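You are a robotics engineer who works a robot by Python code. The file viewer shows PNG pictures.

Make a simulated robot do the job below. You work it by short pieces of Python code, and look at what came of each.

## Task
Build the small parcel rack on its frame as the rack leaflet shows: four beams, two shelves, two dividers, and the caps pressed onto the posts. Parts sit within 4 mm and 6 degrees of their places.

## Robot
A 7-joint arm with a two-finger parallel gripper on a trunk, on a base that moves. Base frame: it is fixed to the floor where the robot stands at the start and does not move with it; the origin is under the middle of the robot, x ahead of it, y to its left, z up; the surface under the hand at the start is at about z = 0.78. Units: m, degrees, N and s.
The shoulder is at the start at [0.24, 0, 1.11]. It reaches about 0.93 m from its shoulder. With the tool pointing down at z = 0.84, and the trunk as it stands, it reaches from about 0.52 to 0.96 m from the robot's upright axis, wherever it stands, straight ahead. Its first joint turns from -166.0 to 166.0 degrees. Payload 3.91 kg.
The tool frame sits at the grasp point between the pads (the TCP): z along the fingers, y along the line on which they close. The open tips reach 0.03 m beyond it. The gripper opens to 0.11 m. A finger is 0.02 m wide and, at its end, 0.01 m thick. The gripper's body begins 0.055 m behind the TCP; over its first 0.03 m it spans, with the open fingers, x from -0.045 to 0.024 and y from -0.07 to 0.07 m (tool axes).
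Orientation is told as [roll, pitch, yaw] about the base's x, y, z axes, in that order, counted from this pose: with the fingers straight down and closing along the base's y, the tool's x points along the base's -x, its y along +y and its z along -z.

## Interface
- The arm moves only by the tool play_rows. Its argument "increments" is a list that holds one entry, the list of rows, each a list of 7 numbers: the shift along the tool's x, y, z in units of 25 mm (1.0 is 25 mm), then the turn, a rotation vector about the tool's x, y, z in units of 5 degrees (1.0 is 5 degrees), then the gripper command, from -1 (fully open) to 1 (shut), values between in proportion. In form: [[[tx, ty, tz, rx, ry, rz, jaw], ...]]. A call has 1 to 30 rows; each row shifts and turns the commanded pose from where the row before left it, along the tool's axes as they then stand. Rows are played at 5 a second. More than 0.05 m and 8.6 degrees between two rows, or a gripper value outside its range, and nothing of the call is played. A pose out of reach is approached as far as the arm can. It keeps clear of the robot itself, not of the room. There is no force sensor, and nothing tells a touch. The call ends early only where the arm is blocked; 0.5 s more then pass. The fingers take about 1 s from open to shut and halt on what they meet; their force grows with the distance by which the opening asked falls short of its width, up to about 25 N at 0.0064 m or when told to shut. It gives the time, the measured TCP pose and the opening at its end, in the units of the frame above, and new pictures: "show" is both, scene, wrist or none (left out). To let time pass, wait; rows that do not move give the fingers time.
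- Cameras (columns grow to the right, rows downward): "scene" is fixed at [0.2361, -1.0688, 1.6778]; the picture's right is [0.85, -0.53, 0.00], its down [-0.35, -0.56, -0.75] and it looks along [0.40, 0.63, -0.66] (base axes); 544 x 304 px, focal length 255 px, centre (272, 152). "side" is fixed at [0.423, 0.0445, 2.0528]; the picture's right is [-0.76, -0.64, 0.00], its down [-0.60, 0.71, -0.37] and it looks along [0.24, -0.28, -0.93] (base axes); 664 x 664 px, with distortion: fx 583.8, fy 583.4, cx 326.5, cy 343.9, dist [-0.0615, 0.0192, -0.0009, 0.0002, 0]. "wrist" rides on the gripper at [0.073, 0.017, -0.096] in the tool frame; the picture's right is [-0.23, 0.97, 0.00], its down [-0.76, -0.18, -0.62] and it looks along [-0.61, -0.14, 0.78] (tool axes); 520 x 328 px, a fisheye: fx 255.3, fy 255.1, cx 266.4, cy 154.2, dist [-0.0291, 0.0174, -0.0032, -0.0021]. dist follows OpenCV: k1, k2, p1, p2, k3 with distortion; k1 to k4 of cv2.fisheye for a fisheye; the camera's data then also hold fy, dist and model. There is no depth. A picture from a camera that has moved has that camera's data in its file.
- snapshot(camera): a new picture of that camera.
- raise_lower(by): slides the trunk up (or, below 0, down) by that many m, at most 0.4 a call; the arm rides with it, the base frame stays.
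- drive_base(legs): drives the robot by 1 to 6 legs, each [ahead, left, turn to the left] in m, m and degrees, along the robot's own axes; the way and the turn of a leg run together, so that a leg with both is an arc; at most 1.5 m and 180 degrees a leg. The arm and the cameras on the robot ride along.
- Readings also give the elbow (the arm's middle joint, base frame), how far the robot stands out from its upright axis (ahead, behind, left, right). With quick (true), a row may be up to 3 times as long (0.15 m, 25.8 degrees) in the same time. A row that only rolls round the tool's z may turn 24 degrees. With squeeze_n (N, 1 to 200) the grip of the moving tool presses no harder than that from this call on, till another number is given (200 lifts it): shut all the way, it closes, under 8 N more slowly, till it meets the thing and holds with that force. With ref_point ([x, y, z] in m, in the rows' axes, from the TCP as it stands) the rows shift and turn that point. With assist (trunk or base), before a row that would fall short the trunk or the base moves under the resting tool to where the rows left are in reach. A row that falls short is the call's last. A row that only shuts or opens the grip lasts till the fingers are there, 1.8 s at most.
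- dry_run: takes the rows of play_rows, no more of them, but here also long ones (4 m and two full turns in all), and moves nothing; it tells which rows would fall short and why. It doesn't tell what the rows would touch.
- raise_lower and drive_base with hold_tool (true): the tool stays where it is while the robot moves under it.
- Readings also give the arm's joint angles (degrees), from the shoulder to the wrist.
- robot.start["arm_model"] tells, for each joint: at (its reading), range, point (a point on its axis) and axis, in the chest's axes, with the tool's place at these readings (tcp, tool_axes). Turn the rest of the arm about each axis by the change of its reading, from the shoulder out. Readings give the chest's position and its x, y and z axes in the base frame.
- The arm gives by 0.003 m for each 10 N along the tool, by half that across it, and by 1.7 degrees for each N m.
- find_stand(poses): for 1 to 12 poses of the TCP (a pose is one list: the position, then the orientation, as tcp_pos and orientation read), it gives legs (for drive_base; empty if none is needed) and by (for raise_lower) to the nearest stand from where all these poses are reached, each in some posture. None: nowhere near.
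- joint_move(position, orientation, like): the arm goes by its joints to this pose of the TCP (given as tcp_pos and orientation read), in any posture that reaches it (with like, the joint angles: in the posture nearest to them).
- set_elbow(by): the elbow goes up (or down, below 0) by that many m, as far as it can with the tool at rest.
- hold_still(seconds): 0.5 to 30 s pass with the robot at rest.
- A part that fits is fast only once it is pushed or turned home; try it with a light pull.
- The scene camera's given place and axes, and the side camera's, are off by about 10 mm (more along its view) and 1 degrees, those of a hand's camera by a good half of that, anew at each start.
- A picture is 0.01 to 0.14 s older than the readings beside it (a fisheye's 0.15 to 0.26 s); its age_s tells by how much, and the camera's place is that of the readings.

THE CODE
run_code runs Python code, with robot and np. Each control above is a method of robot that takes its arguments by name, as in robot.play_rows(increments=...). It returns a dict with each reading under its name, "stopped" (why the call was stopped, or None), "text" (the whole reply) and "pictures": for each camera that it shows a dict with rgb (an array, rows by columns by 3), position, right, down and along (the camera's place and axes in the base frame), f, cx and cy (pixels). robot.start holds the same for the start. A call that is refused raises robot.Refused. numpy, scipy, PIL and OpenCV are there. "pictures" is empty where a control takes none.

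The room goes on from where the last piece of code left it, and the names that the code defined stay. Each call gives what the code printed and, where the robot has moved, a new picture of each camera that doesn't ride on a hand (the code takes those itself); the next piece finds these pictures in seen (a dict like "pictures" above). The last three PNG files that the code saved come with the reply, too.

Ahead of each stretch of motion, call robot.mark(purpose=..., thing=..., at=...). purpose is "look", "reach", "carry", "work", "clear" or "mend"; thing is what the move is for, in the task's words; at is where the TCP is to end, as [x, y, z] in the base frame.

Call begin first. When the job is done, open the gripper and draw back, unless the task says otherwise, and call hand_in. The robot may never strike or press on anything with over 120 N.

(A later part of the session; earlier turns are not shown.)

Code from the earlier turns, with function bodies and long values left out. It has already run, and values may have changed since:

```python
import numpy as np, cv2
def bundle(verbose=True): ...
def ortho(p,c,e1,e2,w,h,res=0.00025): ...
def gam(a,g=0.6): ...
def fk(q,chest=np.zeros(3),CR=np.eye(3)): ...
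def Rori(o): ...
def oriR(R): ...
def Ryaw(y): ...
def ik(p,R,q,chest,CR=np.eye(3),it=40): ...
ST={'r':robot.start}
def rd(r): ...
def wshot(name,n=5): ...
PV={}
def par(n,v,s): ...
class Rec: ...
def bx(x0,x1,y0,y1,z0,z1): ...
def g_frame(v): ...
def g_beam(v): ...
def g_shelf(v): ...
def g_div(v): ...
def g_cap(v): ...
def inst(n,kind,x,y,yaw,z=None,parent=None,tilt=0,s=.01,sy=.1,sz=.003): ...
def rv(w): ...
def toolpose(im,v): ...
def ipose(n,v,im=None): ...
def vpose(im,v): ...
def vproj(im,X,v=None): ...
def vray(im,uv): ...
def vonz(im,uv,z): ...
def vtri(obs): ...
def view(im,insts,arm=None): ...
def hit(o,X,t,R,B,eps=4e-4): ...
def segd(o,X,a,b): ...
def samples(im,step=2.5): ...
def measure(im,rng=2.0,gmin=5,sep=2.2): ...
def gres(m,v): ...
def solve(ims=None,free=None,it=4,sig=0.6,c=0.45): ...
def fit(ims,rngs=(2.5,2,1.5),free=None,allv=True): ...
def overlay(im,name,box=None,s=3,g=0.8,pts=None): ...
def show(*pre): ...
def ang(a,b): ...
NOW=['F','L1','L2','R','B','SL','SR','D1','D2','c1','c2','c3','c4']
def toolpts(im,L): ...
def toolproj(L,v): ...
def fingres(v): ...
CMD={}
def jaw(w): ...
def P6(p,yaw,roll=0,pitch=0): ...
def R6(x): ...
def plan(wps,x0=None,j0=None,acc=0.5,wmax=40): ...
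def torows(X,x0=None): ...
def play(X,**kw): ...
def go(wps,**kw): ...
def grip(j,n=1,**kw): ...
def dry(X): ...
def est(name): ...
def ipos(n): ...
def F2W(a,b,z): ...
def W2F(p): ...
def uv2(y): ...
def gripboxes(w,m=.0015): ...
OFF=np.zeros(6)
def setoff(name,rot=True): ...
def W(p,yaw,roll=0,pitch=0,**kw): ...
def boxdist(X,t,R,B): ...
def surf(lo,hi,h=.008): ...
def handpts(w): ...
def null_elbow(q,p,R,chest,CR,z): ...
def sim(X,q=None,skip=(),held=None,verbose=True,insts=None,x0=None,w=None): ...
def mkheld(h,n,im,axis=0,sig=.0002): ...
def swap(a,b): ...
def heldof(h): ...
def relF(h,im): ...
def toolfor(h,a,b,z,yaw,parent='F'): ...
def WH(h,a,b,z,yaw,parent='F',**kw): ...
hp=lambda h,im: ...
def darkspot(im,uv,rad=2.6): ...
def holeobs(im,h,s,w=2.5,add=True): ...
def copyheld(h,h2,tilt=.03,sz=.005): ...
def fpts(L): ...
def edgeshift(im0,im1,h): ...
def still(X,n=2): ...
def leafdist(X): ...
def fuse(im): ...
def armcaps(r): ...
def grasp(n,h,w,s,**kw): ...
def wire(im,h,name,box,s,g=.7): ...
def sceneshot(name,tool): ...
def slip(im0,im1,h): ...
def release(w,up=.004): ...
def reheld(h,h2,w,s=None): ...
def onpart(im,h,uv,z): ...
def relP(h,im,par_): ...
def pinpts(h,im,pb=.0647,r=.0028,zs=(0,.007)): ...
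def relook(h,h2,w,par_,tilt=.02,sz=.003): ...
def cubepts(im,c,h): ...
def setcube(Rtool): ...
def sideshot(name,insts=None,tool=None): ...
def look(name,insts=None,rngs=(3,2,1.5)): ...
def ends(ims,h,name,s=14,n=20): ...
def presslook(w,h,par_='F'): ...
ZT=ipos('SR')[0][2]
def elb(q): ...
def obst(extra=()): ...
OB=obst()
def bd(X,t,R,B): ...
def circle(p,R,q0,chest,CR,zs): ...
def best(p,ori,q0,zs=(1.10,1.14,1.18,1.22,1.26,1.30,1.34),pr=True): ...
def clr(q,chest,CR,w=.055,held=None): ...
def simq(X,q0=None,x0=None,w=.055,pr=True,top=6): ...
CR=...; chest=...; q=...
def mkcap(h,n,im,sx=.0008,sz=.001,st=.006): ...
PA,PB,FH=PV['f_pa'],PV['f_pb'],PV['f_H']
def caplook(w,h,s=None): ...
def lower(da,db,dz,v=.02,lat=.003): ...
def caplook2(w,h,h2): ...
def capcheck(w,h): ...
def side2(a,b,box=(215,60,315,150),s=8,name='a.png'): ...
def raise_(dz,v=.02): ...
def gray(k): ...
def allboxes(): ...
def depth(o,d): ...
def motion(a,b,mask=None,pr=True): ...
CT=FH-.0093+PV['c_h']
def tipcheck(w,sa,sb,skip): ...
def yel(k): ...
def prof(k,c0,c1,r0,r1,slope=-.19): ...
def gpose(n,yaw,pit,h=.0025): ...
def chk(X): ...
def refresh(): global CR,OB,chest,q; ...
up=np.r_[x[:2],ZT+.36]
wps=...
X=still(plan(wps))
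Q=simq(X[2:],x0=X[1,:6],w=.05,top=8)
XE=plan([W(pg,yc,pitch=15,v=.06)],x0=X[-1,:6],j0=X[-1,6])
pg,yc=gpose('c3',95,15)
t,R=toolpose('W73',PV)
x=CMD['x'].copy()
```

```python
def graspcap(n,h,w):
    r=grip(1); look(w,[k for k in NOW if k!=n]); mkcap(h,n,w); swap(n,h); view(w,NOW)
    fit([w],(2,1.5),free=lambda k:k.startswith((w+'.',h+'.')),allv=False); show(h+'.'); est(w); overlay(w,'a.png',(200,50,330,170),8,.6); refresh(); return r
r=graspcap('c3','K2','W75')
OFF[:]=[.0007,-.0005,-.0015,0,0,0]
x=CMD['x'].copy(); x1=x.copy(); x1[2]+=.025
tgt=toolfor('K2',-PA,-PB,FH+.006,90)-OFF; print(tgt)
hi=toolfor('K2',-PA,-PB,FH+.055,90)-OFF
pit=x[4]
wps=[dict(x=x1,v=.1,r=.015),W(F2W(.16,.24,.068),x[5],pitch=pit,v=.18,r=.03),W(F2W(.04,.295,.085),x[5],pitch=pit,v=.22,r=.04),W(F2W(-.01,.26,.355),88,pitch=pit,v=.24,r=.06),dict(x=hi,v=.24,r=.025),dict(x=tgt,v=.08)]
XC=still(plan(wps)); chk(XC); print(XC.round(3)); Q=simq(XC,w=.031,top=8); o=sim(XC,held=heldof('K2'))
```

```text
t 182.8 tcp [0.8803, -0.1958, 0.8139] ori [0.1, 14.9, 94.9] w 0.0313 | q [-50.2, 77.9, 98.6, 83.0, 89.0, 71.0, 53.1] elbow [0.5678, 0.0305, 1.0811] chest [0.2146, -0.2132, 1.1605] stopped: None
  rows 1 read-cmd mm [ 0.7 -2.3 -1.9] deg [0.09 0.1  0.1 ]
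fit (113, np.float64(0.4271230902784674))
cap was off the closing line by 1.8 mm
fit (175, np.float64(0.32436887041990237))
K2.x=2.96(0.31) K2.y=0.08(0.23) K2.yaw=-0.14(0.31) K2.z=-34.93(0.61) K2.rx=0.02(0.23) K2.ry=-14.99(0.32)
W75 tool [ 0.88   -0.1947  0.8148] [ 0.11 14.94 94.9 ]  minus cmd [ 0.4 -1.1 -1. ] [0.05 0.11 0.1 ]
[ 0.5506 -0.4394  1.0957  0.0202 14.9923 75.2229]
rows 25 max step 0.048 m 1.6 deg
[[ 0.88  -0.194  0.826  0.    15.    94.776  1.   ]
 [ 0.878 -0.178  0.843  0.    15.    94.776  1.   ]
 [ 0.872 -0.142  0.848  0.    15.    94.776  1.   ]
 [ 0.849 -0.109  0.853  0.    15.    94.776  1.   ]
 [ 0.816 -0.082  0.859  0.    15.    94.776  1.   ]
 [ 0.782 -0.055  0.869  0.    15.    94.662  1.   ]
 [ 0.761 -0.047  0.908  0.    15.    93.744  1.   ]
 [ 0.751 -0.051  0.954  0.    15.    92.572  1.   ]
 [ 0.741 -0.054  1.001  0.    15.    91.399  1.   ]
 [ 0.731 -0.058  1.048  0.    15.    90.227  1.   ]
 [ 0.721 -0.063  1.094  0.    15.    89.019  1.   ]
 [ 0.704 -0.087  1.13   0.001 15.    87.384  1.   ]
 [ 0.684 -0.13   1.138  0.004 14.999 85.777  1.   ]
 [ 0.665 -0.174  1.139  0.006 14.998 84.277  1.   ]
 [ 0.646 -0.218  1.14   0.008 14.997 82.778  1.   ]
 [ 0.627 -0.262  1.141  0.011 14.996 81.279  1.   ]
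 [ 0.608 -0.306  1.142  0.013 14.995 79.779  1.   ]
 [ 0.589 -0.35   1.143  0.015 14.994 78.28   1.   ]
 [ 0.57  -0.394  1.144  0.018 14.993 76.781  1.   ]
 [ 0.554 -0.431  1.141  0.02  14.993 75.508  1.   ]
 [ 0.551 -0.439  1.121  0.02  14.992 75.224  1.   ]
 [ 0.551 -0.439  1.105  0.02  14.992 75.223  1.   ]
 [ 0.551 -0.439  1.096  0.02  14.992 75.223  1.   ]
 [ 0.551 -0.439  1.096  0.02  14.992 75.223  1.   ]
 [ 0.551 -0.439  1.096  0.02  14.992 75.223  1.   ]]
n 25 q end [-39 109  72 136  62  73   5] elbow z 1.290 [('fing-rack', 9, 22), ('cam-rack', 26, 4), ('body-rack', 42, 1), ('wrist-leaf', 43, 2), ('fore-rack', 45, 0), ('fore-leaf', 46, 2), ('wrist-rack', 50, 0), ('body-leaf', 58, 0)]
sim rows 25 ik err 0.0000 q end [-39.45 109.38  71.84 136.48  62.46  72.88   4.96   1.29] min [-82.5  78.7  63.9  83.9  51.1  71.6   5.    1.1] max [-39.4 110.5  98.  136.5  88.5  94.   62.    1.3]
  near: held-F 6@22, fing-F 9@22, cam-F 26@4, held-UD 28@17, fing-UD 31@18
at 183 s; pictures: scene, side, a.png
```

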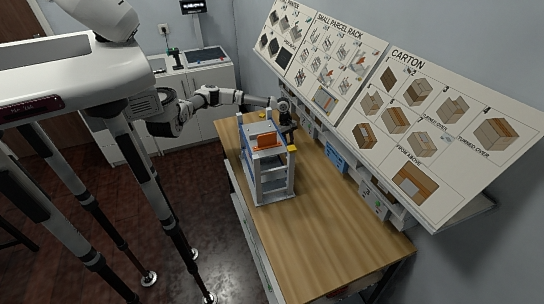

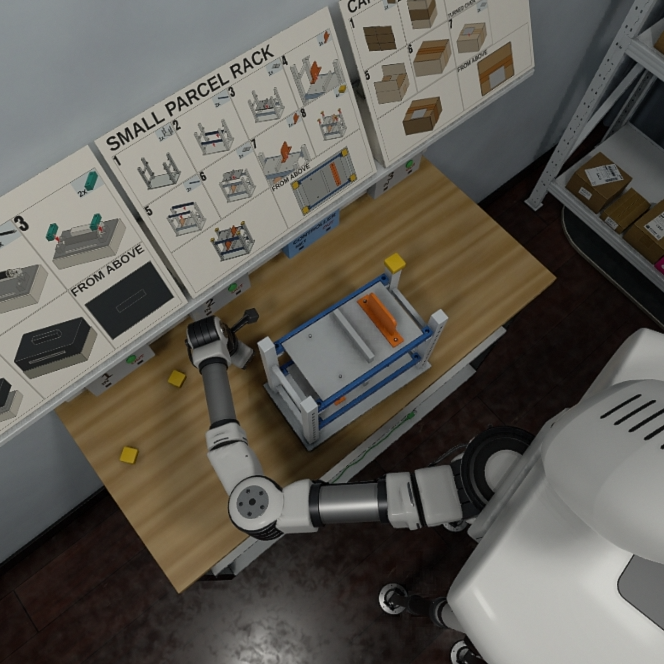

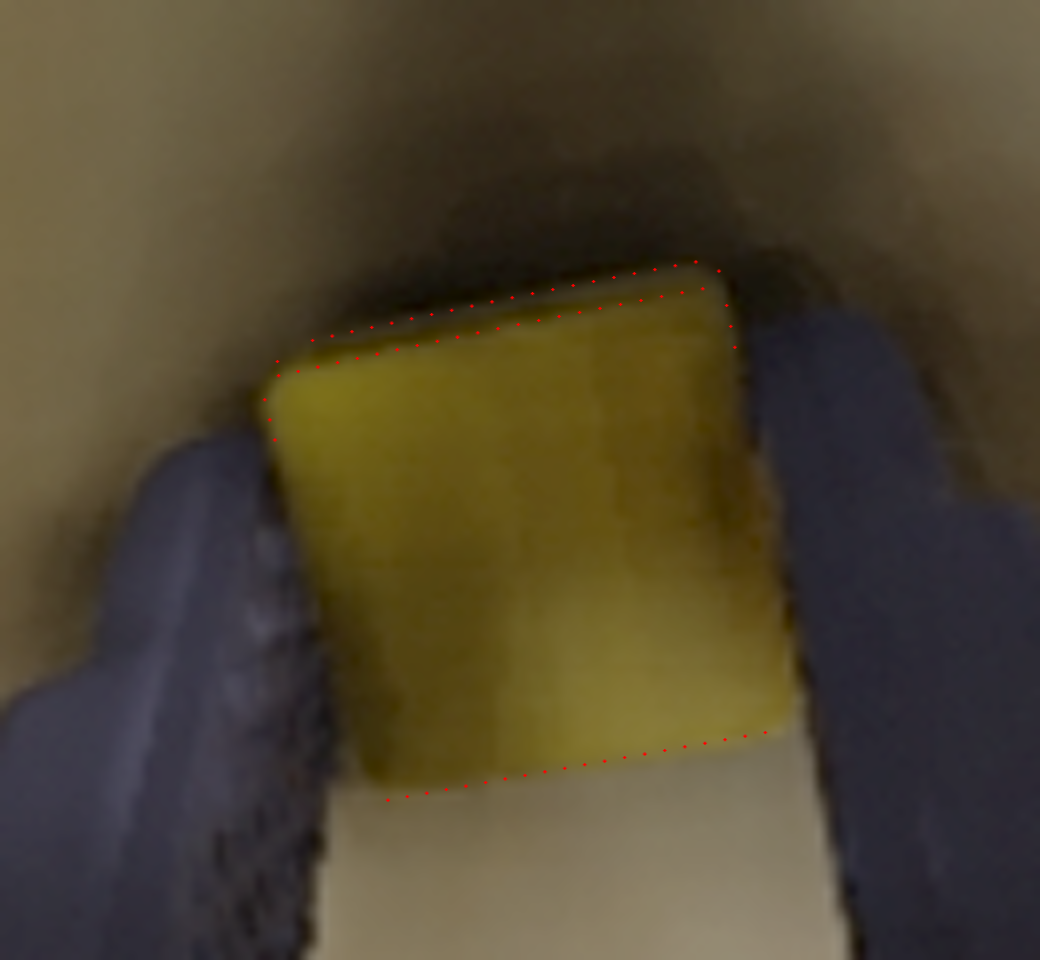

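```python
wps[1]=W(F2W(.16,.25,.068),x[5],pitch=pit,v=.18,r=.03); wps[2]=W(F2W(.04,.305,.085),x[5],pitch=pit,v=.22,r=.04)
XC=still(plan(wps)); chk(XC); Q=simq(XC,w=.031,top=5)
robot.mark(purpose='carry',thing='cap',at=[float(v) for v in toolfor('K2',-PA,-PB,FH-.009,90)[:3]])
r=play(XC); refresh()
caplook('W76','K2','S42')
overlay('W76','a.png'); overlay('W76','b.png',(200,30,330,160),9,.7)
```

```text
rows 26 max step 0.046 m 1.6 deg
n 26 q end [-39 109  72 136  63  73   5] elbow z 1.290 [('fing-rack', 9, 23), ('cam-rack', 34, 4), ('wrist-leaf', 41, 3), ('body-rack', 42, 0), ('fore-leaf', 44, 3)]
t 188.3 tcp [0.5522, -0.4408, 1.0927] ori [0.2, 15.1, 75.3] w 0.0313 | q [-38.2, 106.2, 71.4, 136.2, 64.4, 75.5, 3.7] elbow [0.6055, -0.0315, 1.2718] chest [0.2147, -0.2132, 1.16] stopped: None
  rows 26 read-cmd mm [ 1.6 -1.4 -3. ] deg [-0.06  0.2   0.03]
fit (413, np.float64(0.16484632572767305))
fit (461, np.float64(0.16316154952159573))
fit (60944, np.float64(0.14165127906661637))
W76 tool [ 0.552  -0.4407  1.0932] [ 0.23 15.11 75.26]  minus cmd [ 1.4 -1.3 -2.5] [-0.06  0.22 -0.02]
K2.x=2.86(0.23) K2.y=0.16(0.18) K2.yaw=-0.37(0.26) K2.z=-34.54(0.45) K2.rx=0.06(0.22) K2.ry=-15.02(0.28)
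K2 in frame: centre [ -69.36 -150.55  279.18] yaw,pitch,roll [89.76  0.1   0.19]
  off post (a,b,z) mm [ 0.67 -0.62  5.32]
at 188 s; pictures: scene, side, a.png, b.png
```

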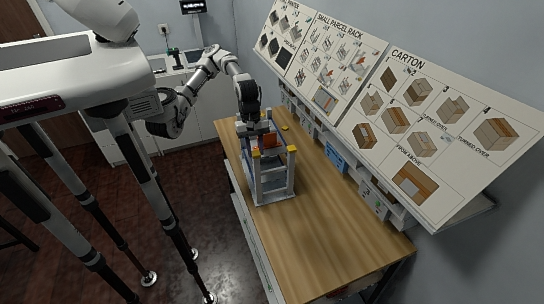

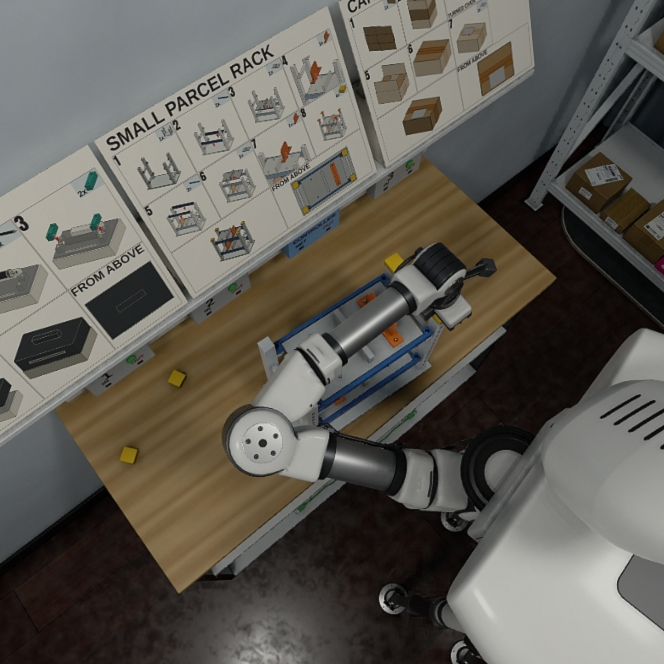

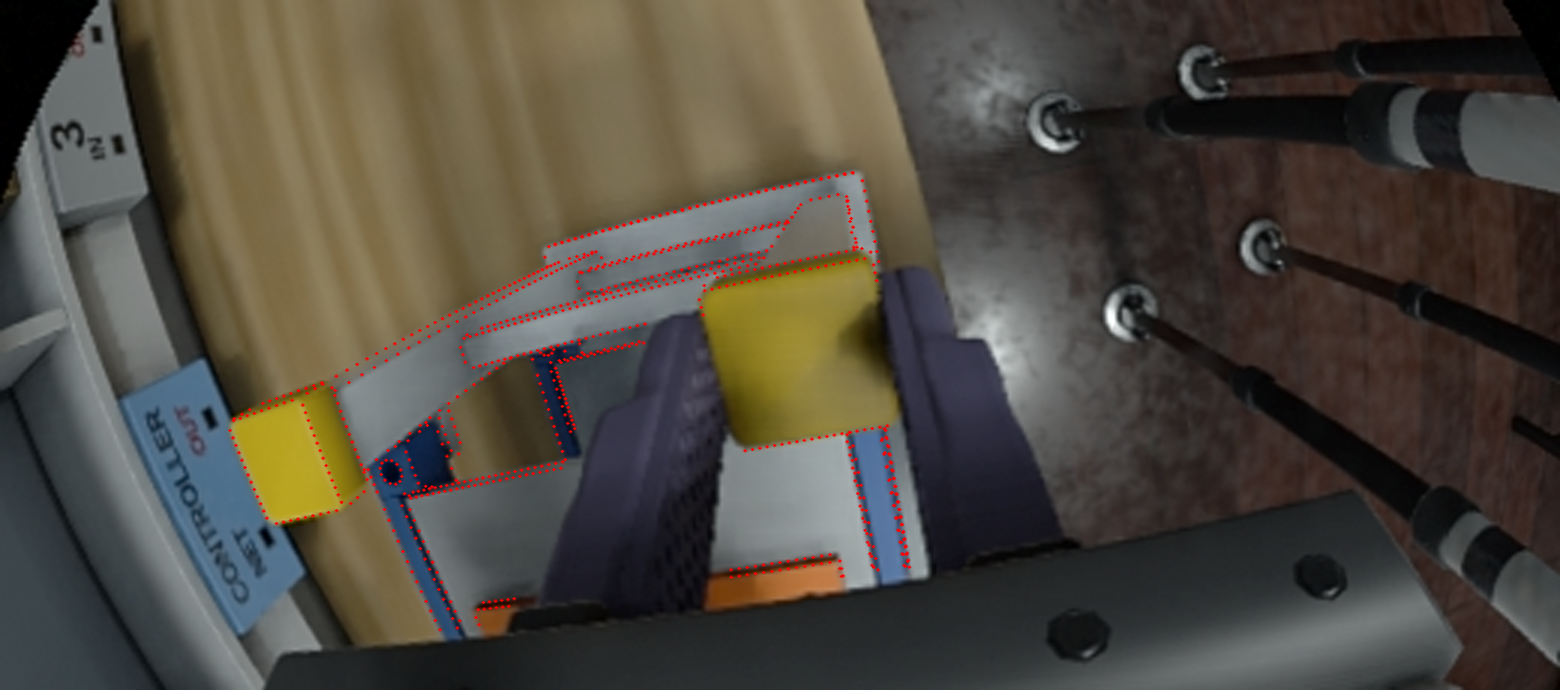

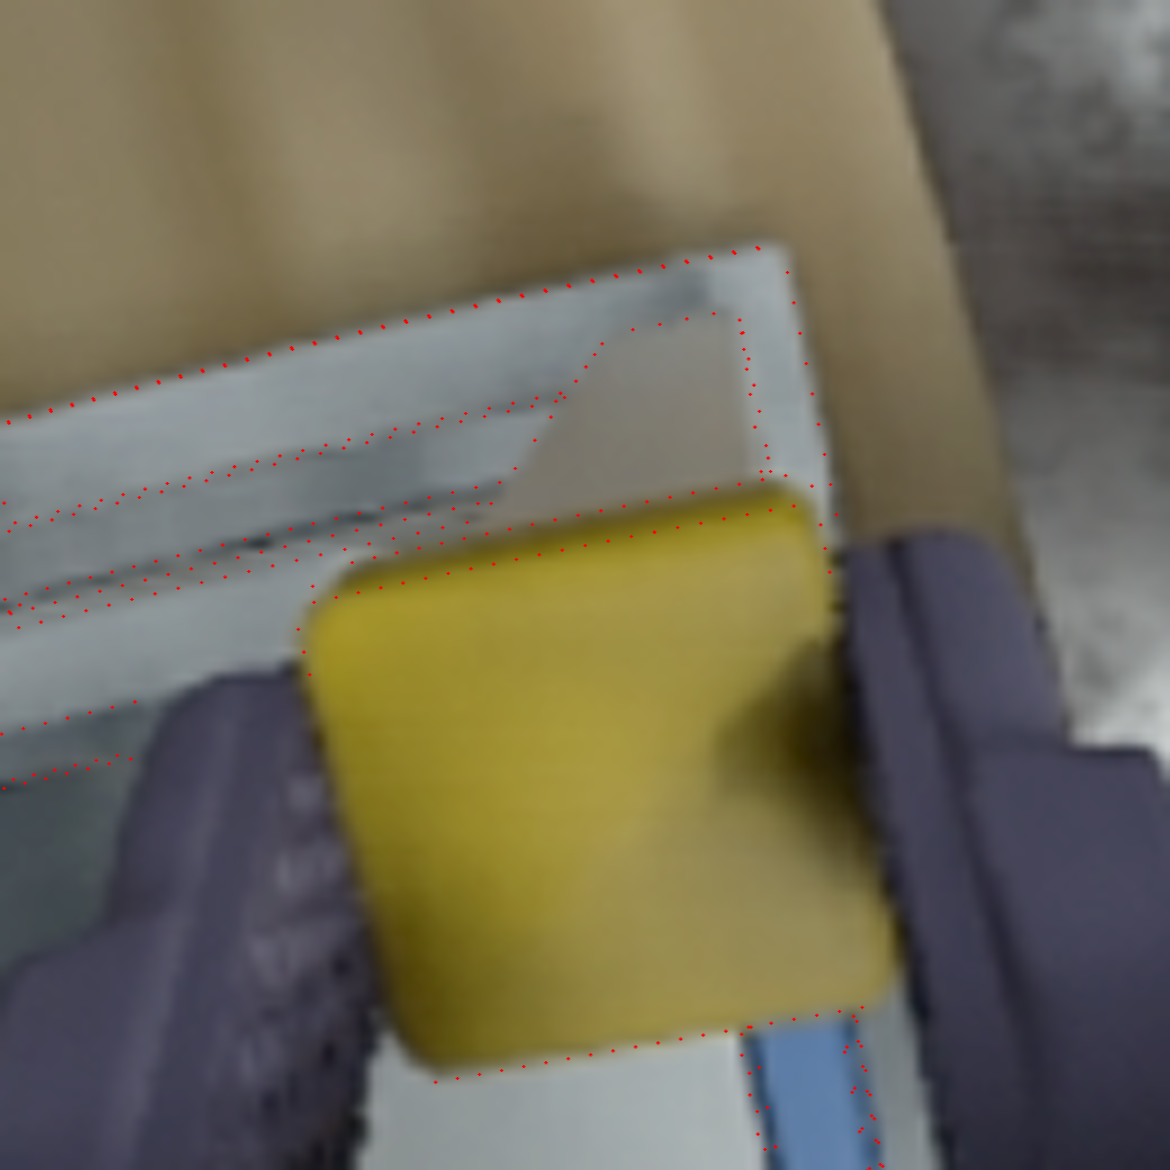

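```python
r=play(lower(-.0005,.0005,.0053+.0075))
capcheck('W77','K2'); side2('W76','W77',box=(195,50,335,160),s=6)
```

```text
t 189.6 tcp [0.5517, -0.4394, 1.079] ori [0.2, 15.1, 75.3] w 0.0313 | q [-38.2, 105.6, 73.3, 137.1, 66.2, 74.4, 3.5] elbow [0.6045, -0.0268, 1.2682] chest [0.2146, -0.2132, 1.16] stopped: None
  rows 6 read-cmd mm [ 1.5 -0.6 -3.9] deg [-0.06  0.2   0.03]
fit (417, np.float64(0.17898614134795068))
W77 tool [ 0.552  -0.4401  1.0808] [ 0.27 15.06 75.33]  minus cmd [ 1.7 -1.3 -2. ] [-0.01  0.25  0.05]
K2 in frame: centre [ -69.56 -149.93  266.84] yaw,pitch,roll [89.82  0.05  0.23]
  off post if no slip (a,b,z) mm [ 0.46 -0.   -7.03]
at 190 s; pictures: scene, side, a.png
```

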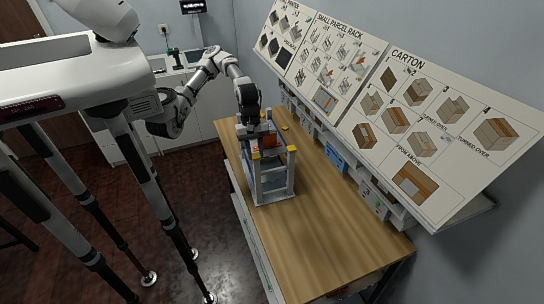

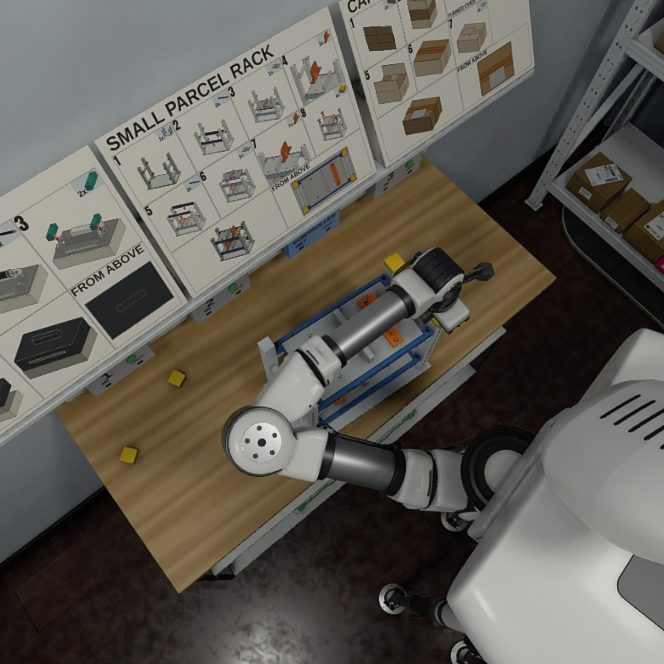

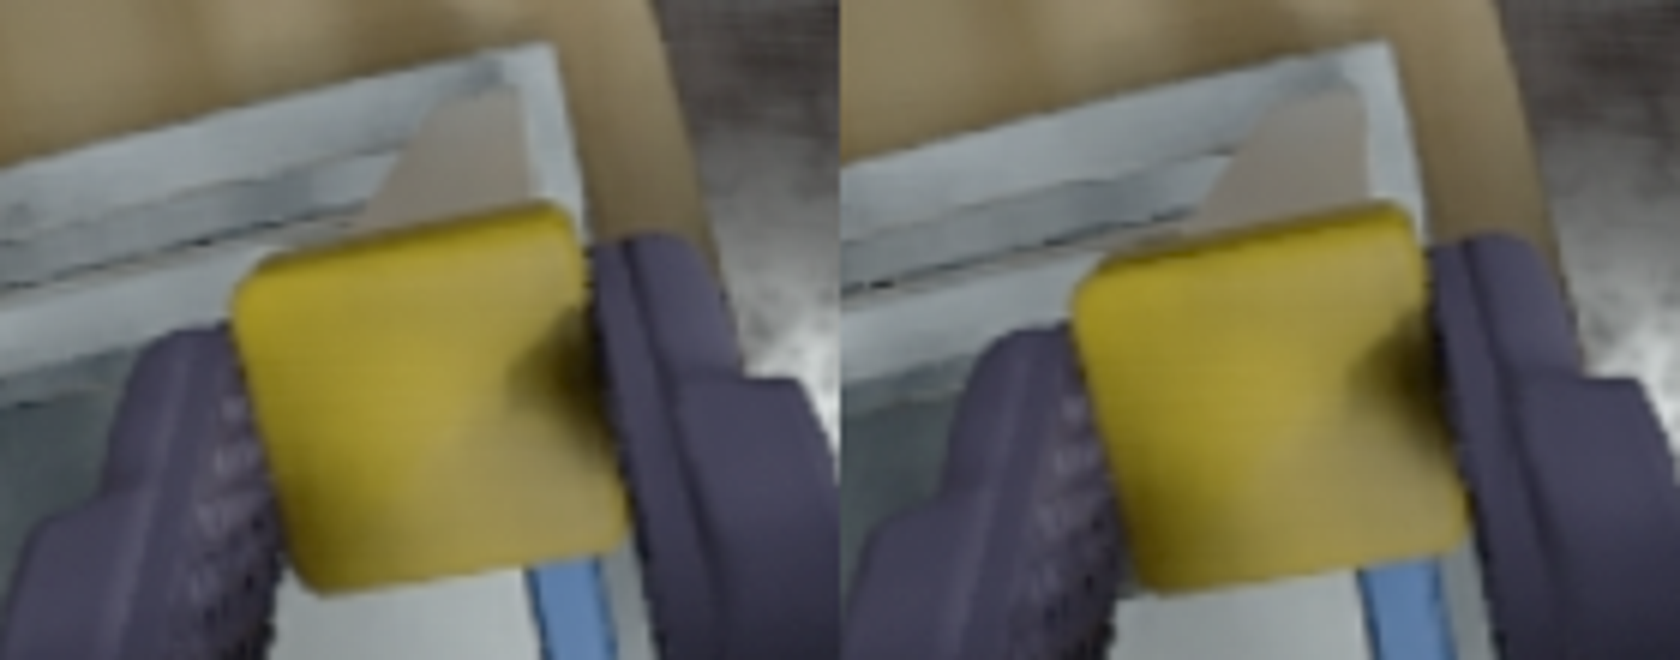

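```python
def setpress(h,P,sa,sb,w,wn,down):
    t,R=toolpose(w,PV); x=CMD['x'].copy(); off=t-x[:3]; off[2]=-.002
    xs=x.copy(); xs[2]-=down
    top=F2W(sa*PA,sb*PB,CT+.0016+.03)
    robot.mark(purpose='carry',thing='cap',at=[float(v) for v in xs[:3]])
    r=play(np.vstack([np.r_[xs,1],np.r_[xs,1],np.r_[xs,jaw(.042)]]))
    inst(P,'cap',sa*PA,sb*PB,0,z=.2652,parent='F',tilt=.01,s=.001,sy=.02,sz=.002); swap(h,P)
    x1=xs.copy(); x1[2]+=.018
    xu=np.r_[top-off+[0,0,.007],0,0,x[5]]; xp=xu.copy(); xp[2]-=.007+.016
    Xa=plan([dict(x=x1,v=.06,r=.003),dict(x=xu,v=.06,j=.85)])
    X=np.vstack([Xa,np.r_[xu,1][None],still(plan([dict(x=xp,v=.03)],x0=xu,j0=1),3)]); chk(X)
    robot.mark(purpose='work',thing='cap',at=[float(v) for v in top])
    r=play(X); refresh()
    tipcheck(wn,sa,sb,P); overlay(wn,'a.png'); overlay(wn,'b.png',(200,30,330,160),9,.7); return r
r=setpress('K2','P2',-1,-1,'W77','W78',.0025)
```

```text
t 190.5 tcp [0.5518, -0.4412, 1.079] ori [0.1, 15.2, 75.3] w 0.0422 | q [-38.3, 105.5, 73.6, 137.3, 66.6, 74.2, 3.4] elbow [0.6045, -0.0268, 1.2682] chest [0.2138, -0.2127, 1.1611] stopped: None
  rows 3 read-cmd mm [ 1.6 -2.4 -1.4] deg [-0.18  0.13  0.06]
rows 15 max step 0.010 m 5.9 deg
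t 194.4 tcp [0.5467, -0.4453, 1.0901] ori [-0.5, 0.1, 75.2] w 0.0 | q [-27.0, 109.8, 74.4, 132.3, 65.4, 87.7, -3.1] elbow [0.6282, -0.0947, 1.2914] chest [0.2123, -0.209, 1.1619] stopped: None
  rows 15 read-cmd mm [-1.3 -0.8 14.6] deg [-0.22 -0.46 -0.02]
fit (584, np.float64(0.1861249253102627))
W78 tool [ 0.5475 -0.4454  1.0904] [-0.45  0.08 75.15]  minus cmd [-0.4 -0.9 14.9] [-0.19 -0.42 -0.07]
tips off nominal cap top mm [-1.95 -0.18  2.52]
at 194 s; pictures: scene, side, a.png, b.png
```

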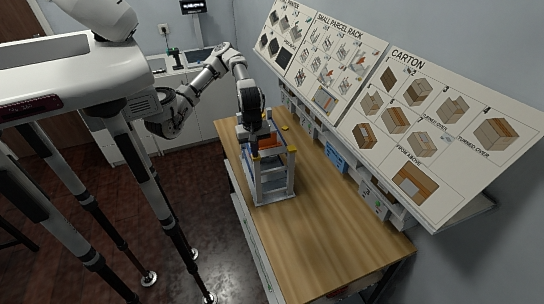

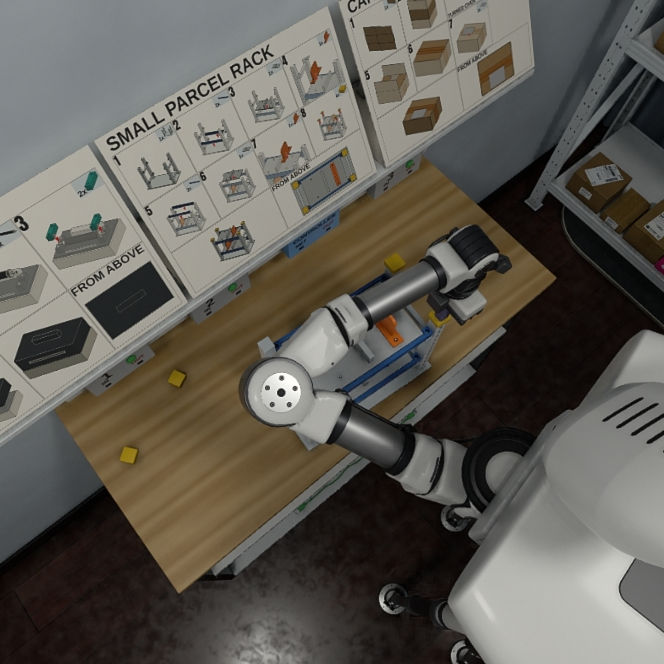

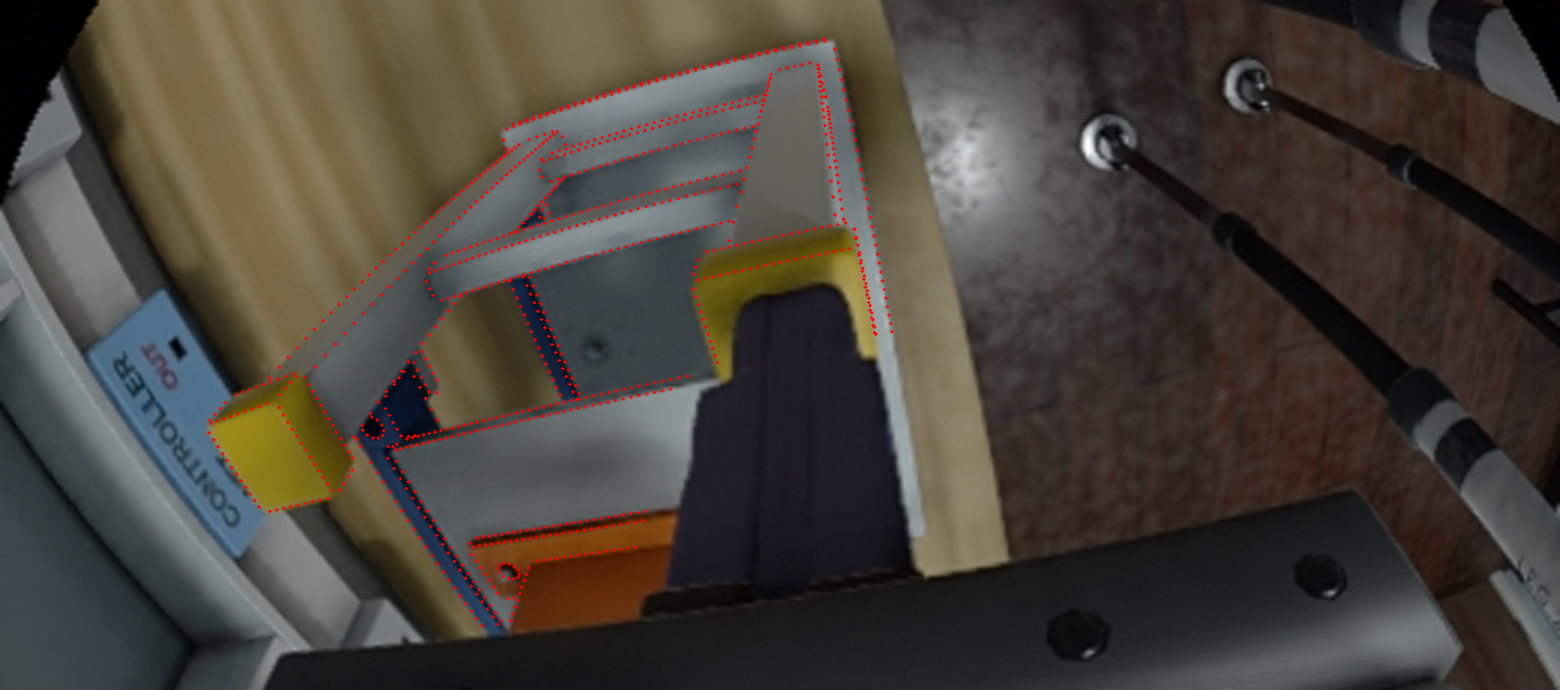

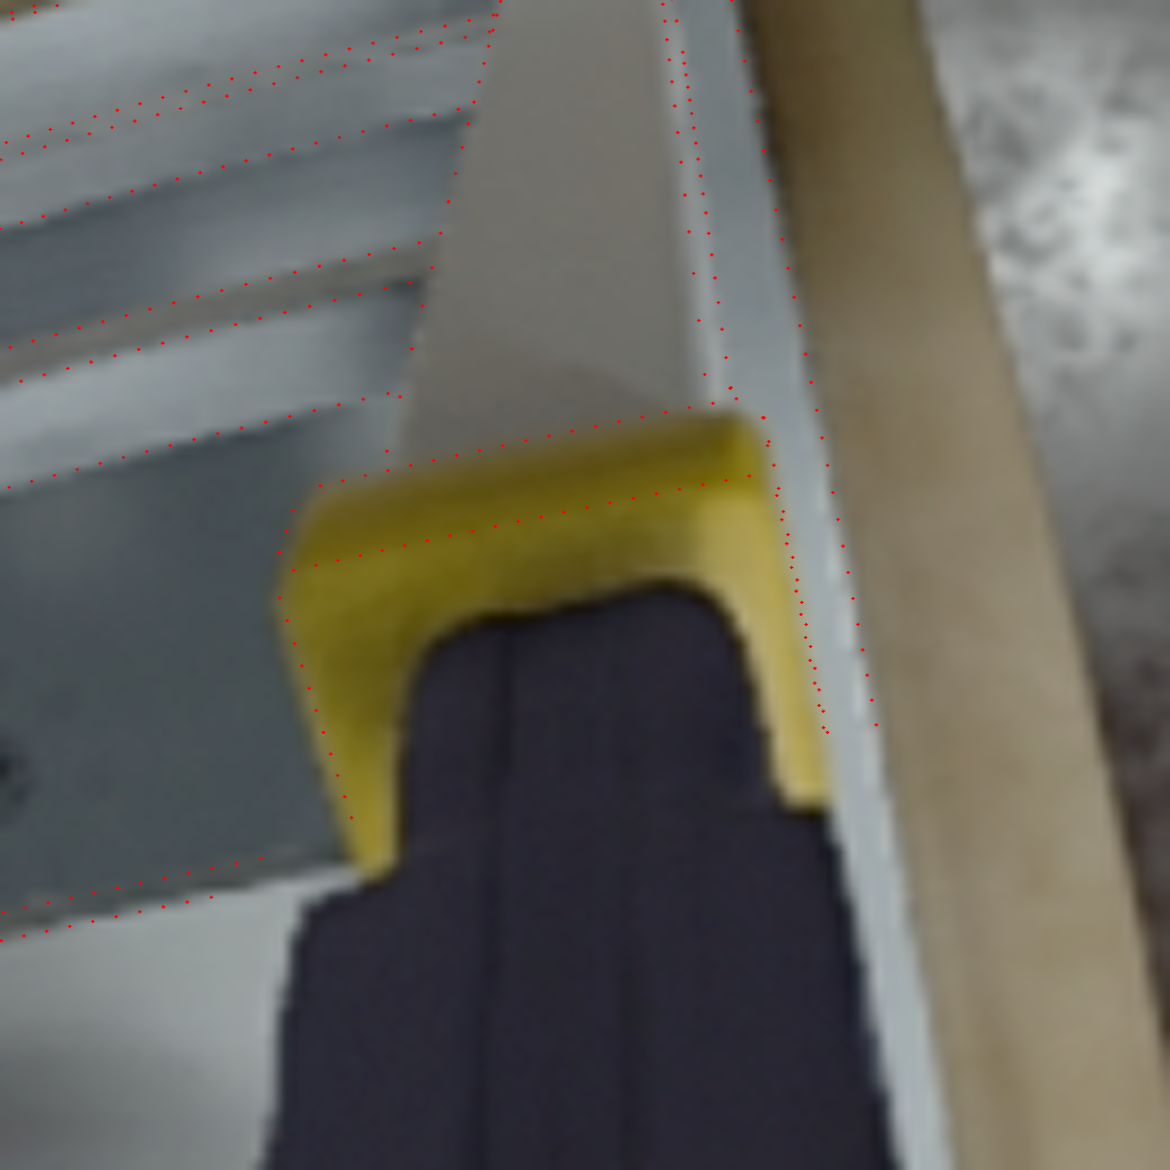

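```python
OFF[:]=[-.0008,-.0007,-.0015,0,0,0]
pg,yc=gpose('c2',16,-15); print(pg,yc)
x=CMD['x'].copy(); up=np.r_[x[:2],ZT+.365]
wps=[W(up,x[5],v=.15,r=.025),W(F2W(-.02,.05,.365),50,pitch=-4,v=.24,r=.05),W(F2W(.04,.29,.345),25,pitch=-12,v=.24,r=.06,j=jaw(.05)),W(F2W(.11,.335,.08),yc,pitch=-15,v=.24,r=.04),W(pg+[0,0,.03],yc,pitch=-15,v=.15)]
X=still(plan(wps)); chk(X); print(X.round(3)); Q=simq(X[2:],x0=X[1,:6],w=.05,top=8)
XE=plan([W(pg,yc,pitch=-15,v=.06)],x0=X[-1,:6],j0=X[-1,6]); simq(XE,q0=Q[-1],x0=X[-1,:6],w=.05); print(Q.min(0).round(),Q.max(0).round()); dry(X)
```

```text
[ 0.9432 -0.0622  0.8131] 16.312496274153688
rows 24 max step 0.047 m 5.9 deg
[[  0.548  -0.444   1.085   0.      0.     75.223   1.   ]
 [  0.548  -0.444   1.112   0.      0.     75.223   1.   ]
 [  0.553  -0.436   1.142   0.     -0.175  74.122   1.   ]
 [  0.575  -0.397   1.146   0.     -1.053  68.583   1.   ]
 [  0.599  -0.356   1.146   0.     -1.973  62.784   1.   ]
 [  0.622  -0.314   1.146   0.     -2.892  56.985   1.   ]
 [  0.645  -0.273   1.146   0.     -3.917  51.361   0.97 ]
 [  0.668  -0.232   1.143   0.     -5.225  46.221   0.859]
 [  0.691  -0.191   1.14    0.     -6.74   41.438   0.689]
 [  0.714  -0.149   1.136   0.     -8.265  36.673   0.515]
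 [  0.737  -0.108   1.132   0.     -9.789  31.908   0.342]
 [  0.76   -0.069   1.121   0.    -11.291  27.235   0.181]
 [  0.781  -0.046   1.087   0.    -12.399  23.856   0.097]
 [  0.795  -0.04    1.042   0.    -12.957  22.228   0.091]
 [  0.809  -0.036   0.997   0.    -13.468  20.748   0.091]
 [  0.822  -0.032   0.952   0.    -13.979  19.268   0.091]
 [  0.836  -0.027   0.906   0.    -14.49   17.789   0.091]
 [  0.855  -0.028   0.869   0.    -14.892  16.626   0.091]
 [  0.884  -0.037   0.855   0.    -14.999  16.314   0.091]
 [  0.911  -0.048   0.851   0.    -15.     16.312   0.091]
 [  0.935  -0.058   0.846   0.    -15.     16.312   0.091]
 [  0.944  -0.061   0.845   0.    -15.     16.312   0.091]
 [  0.944  -0.061   0.845   0.    -15.     16.312   0.091]
 [  0.944  -0.061   0.845   0.    -15.     16.312   0.091]]
n 22 q end [-53  70  84  77 120  80 139] elbow z 1.045 [('fing-rack', 35, 2), ('wrist-leaf', 41, 17), ('body-leaf', 42, 19), ('fore-leaf', 45, 17), ('fing-leaf', 48, 19), ('body-rack', 77, 12), ('wrist-rack', 82, 16), ('cam-rack', 87, 12)]
n 4 q end [-52  68  85  75 122  77 140] elbow z 1.032 [('body-leaf', 42, 1), ('fing-leaf', 48, 1), ('wrist-leaf', 52, 0), ('fore-leaf', 55, 0), ('body-table', 80, 3), ('cam-table', 89, 3)]
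[-72.  69.  60.  77.  60.  80.  -0.] [-28. 110.  86. 129. 121. 115. 139.]
dry: every row is in reach
at 194 s; pictures: scene, side
```

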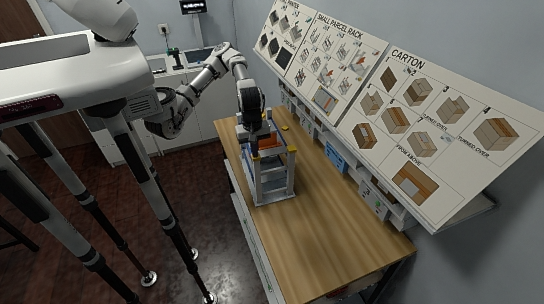

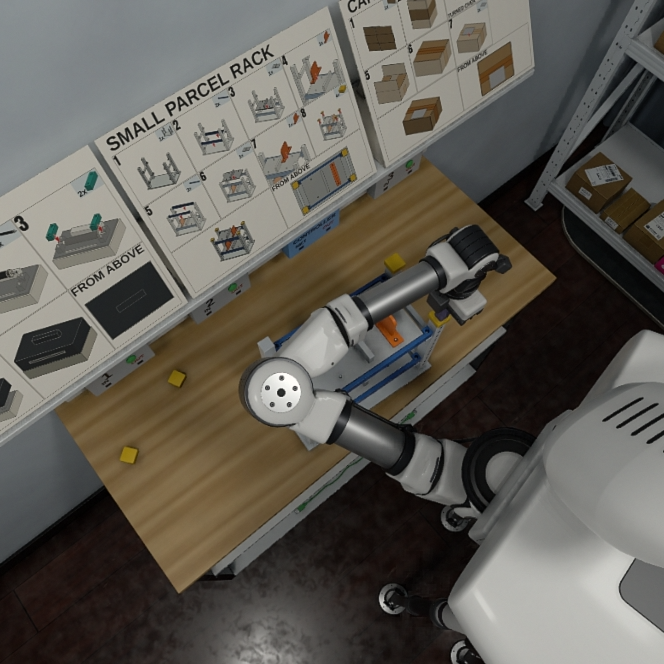

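```python
wps=[W(up,x[5],v=.15,r=.025),W(F2W(-.02,.05,.365),50,pitch=0,v=.24,r=.05),W(F2W(.025,.29,.345),25,pitch=-5,v=.24,r=.06,j=jaw(.05)),W(F2W(.10,.335,.08),yc,pitch=-15,v=.24,r=.04),W(pg+[0,0,.03],yc,pitch=-15,v=.15)]
X=still(plan(wps)); chk(X); Q=simq(X[2:],x0=X[1,:6],w=.05,top=8); print(Q.max(0).round())
cm=min(min(clr(qq,chest,CR,.05).values()) for qq in Q)
if cm>.028:
    robot.mark(purpose='reach',thing='cap',at=[float(v) for v in pg])
    r=play(X); refresh()
    look('W79'); sideshot('S43',tool='W79'); fit(['W79','S43'],(2.5,2,1.5)); est('W79'); show('c2.','P1.','P2.','F.')
    overlay('W79','a.png'); overlay('S43','b.png',(200,220,480,480),4)
    print({k:int(v*1000) for k,v in sorted(clr(q,chest,CR,.05).items(),key=lambda kv:kv[1])[:5]})
    print(gpose('c2',16,-15))
```

```text
rows 24 max step 0.048 m 5.9 deg
n 22 q end [-53  70  84  77 120  80 139] elbow z 1.045 [('fing-rack', 35, 2), ('wrist-leaf', 42, 17), ('body-leaf', 42, 19), ('fore-leaf', 45, 17), ('fing-leaf', 48, 19), ('body-rack', 80, 12), ('wrist-rack', 81, 16), ('cam-rack', 88, 12)]
[-28. 110.  87. 129. 121. 115. 139.]
t 199.3 tcp [0.9449, -0.0655, 0.844] ori [0.1, -14.9, 16.3] w 0.0503 | q [-52.3, 82.5, 98.4, 77.2, 106.4, 69.4, 134.6] elbow [0.5608, 0.0436, 1.1056] chest [0.2135, -0.2123, 1.1589] stopped: None
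  rows 24 read-cmd mm [ 0.9 -4.  -0.6] deg [0.06 0.12 0.01]
fit (130, np.float64(0.14981476867266086))
fit (62892, np.float64(0.14153189547638))
W79 tool [ 0.9439 -0.065   0.8427] [  0.15 -14.88  16.21]  minus cmd [-0.1 -3.5 -1.9] [ 0.1   0.16 -0.06]
c2.x=949.85(0.20) c2.y=-60.31(0.18) c2.yaw=-163.77(0.30)
P1.x=70.18(0.12) P1.y=-149.98(0.09) P1.yaw=-0.11(0.21) P1.z=265.27(0.16) P1.rx=-0.16(0.28) P1.ry=-0.37(0.21)
P2.x=-69.70(0.56) P2.y=-149.72(0.66) P2.yaw=-0.14(1.02) P2.z=265.24(1.45) P2.rx=-0.07(0.56) P2.ry=0.01(0.57)
F.x=655.90(0.11) F.y=-319.04(0.10) F.yaw=-14.93(0.02)
{'body-leaf': 41, 'fore-leaf': 43, 'wrist-leaf': 45, 'fing-leaf': 47, 'cam-rack': 90}
(array([ 0.9434, -0.0622,  0.8132]), 16.23325348146986)
at 199 s; pictures: scene, side, a.png, b.png
```

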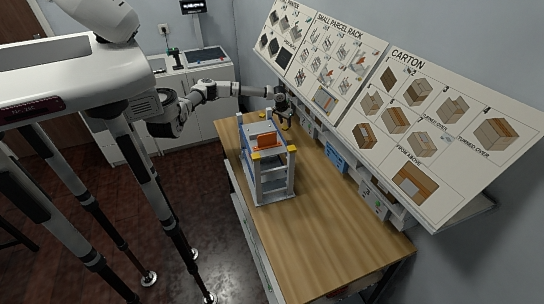

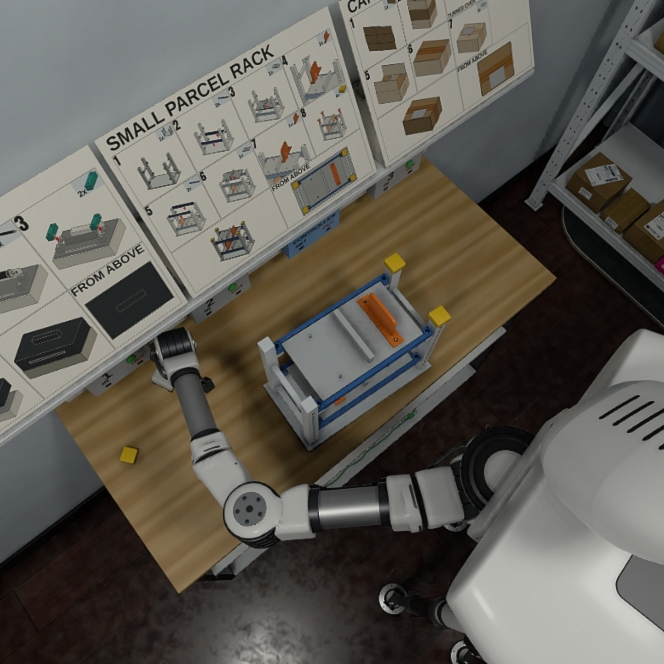

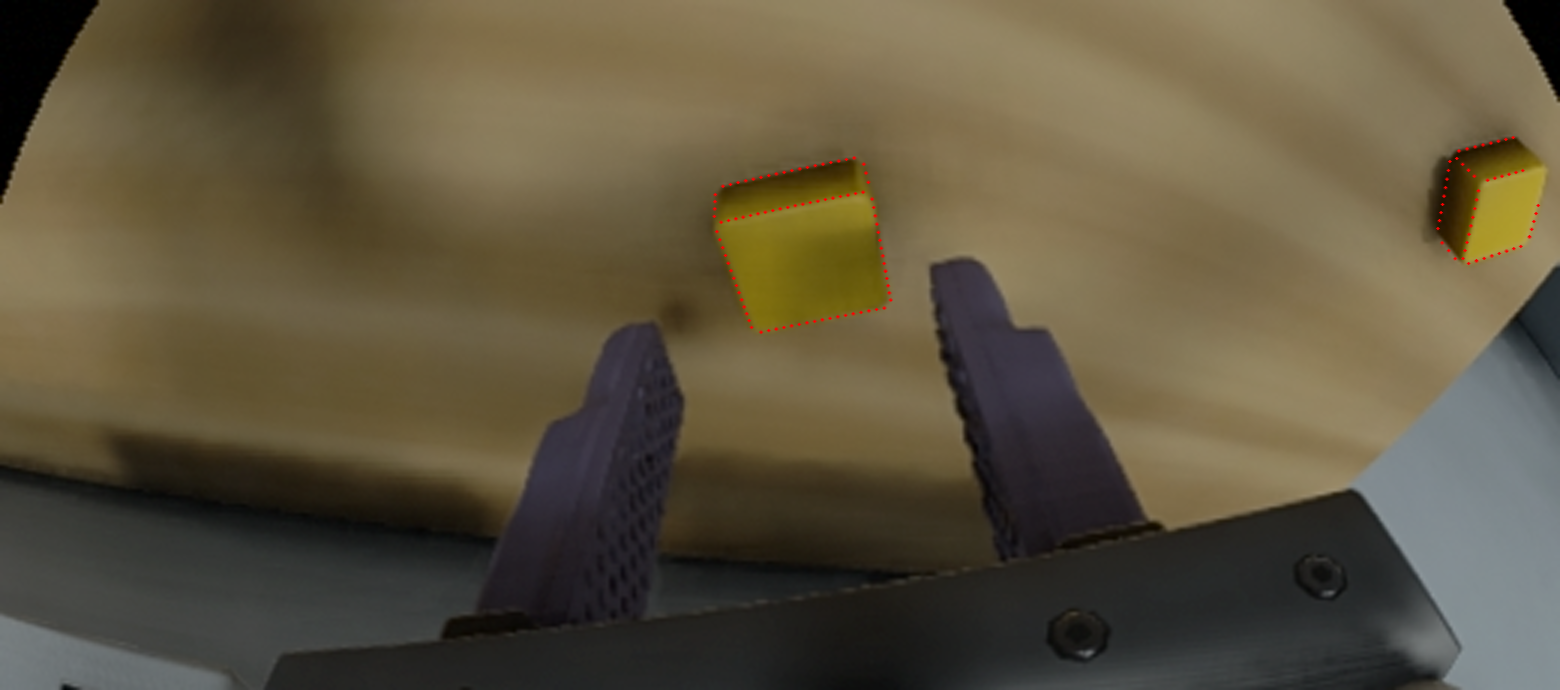

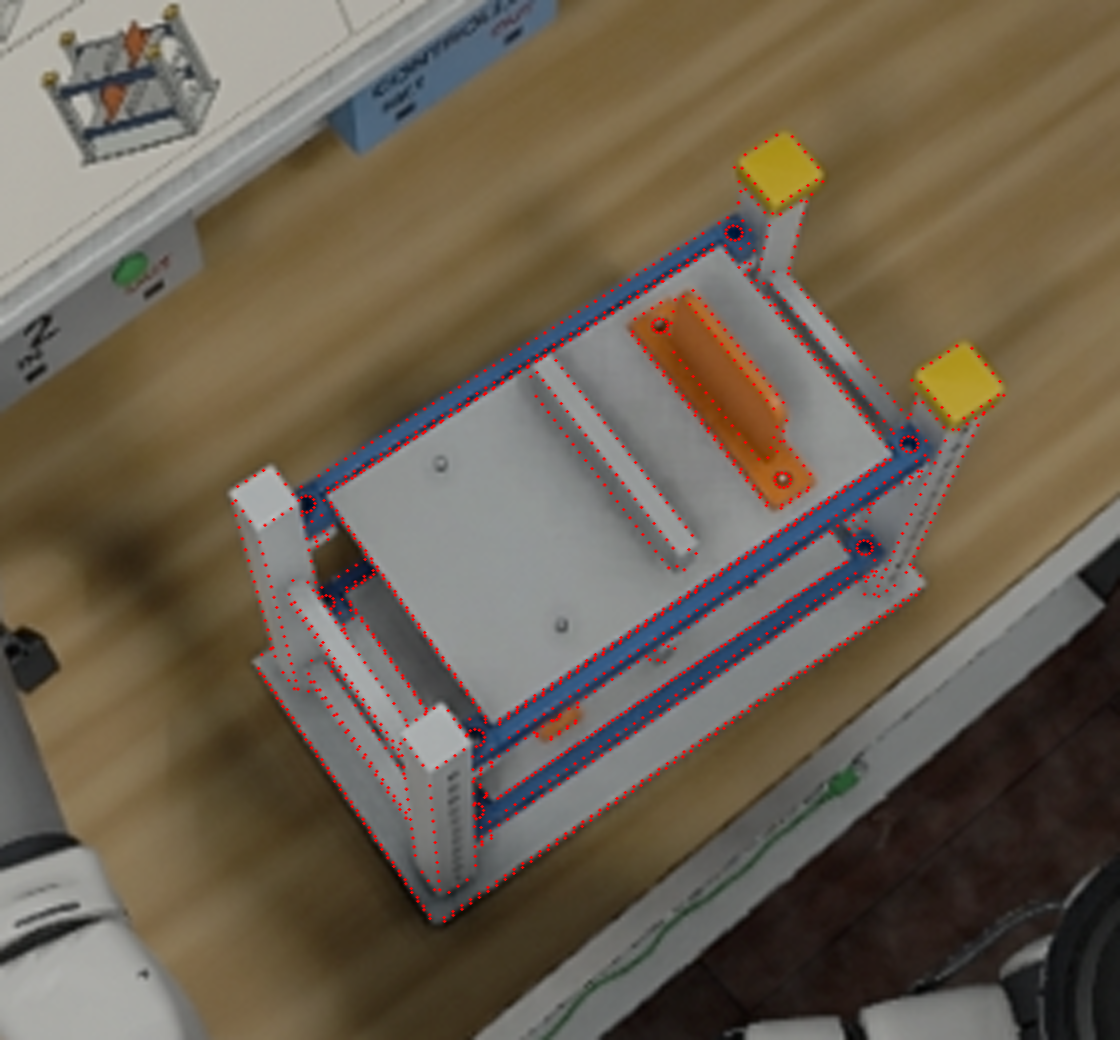

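```python
pg,yc=gpose('c2',16,-15); t,R=toolpose('W79',PV)
x=CMD['x'].copy(); x[:2]+=(pg-t)[:2]*.75; x[2]+=pg[2]-t[2]
r=play(still(plan([dict(x=x,v=.06)])))
look('W80'); est('W80'); overlay('W80','a.png'); print(pg)
```

```text
t 200.6 tcp [0.942, -0.0619, 0.8126] ori [0.1, -14.9, 16.2] w 0.0503 | q [-52.0, 80.3, 100.2, 75.5, 107.9, 66.9, 135.0] elbow [0.5644, 0.0422, 1.0911] chest [0.2135, -0.2123, 1.1589] stopped: None
  rows 6 read-cmd mm [-1.6 -2.5 -2.5] deg [ 0.06  0.12 -0.09]
fit (135, np.float64(0.20436595582802056))
W80 tool [ 0.9433 -0.0626  0.8137] [  0.1  -14.91  16.19]  minus cmd [-0.3 -3.2 -1.3] [ 0.07  0.11 -0.1 ]
[ 0.9434 -0.0622  0.8132]
at 201 s; pictures: scene, side, a.png
```

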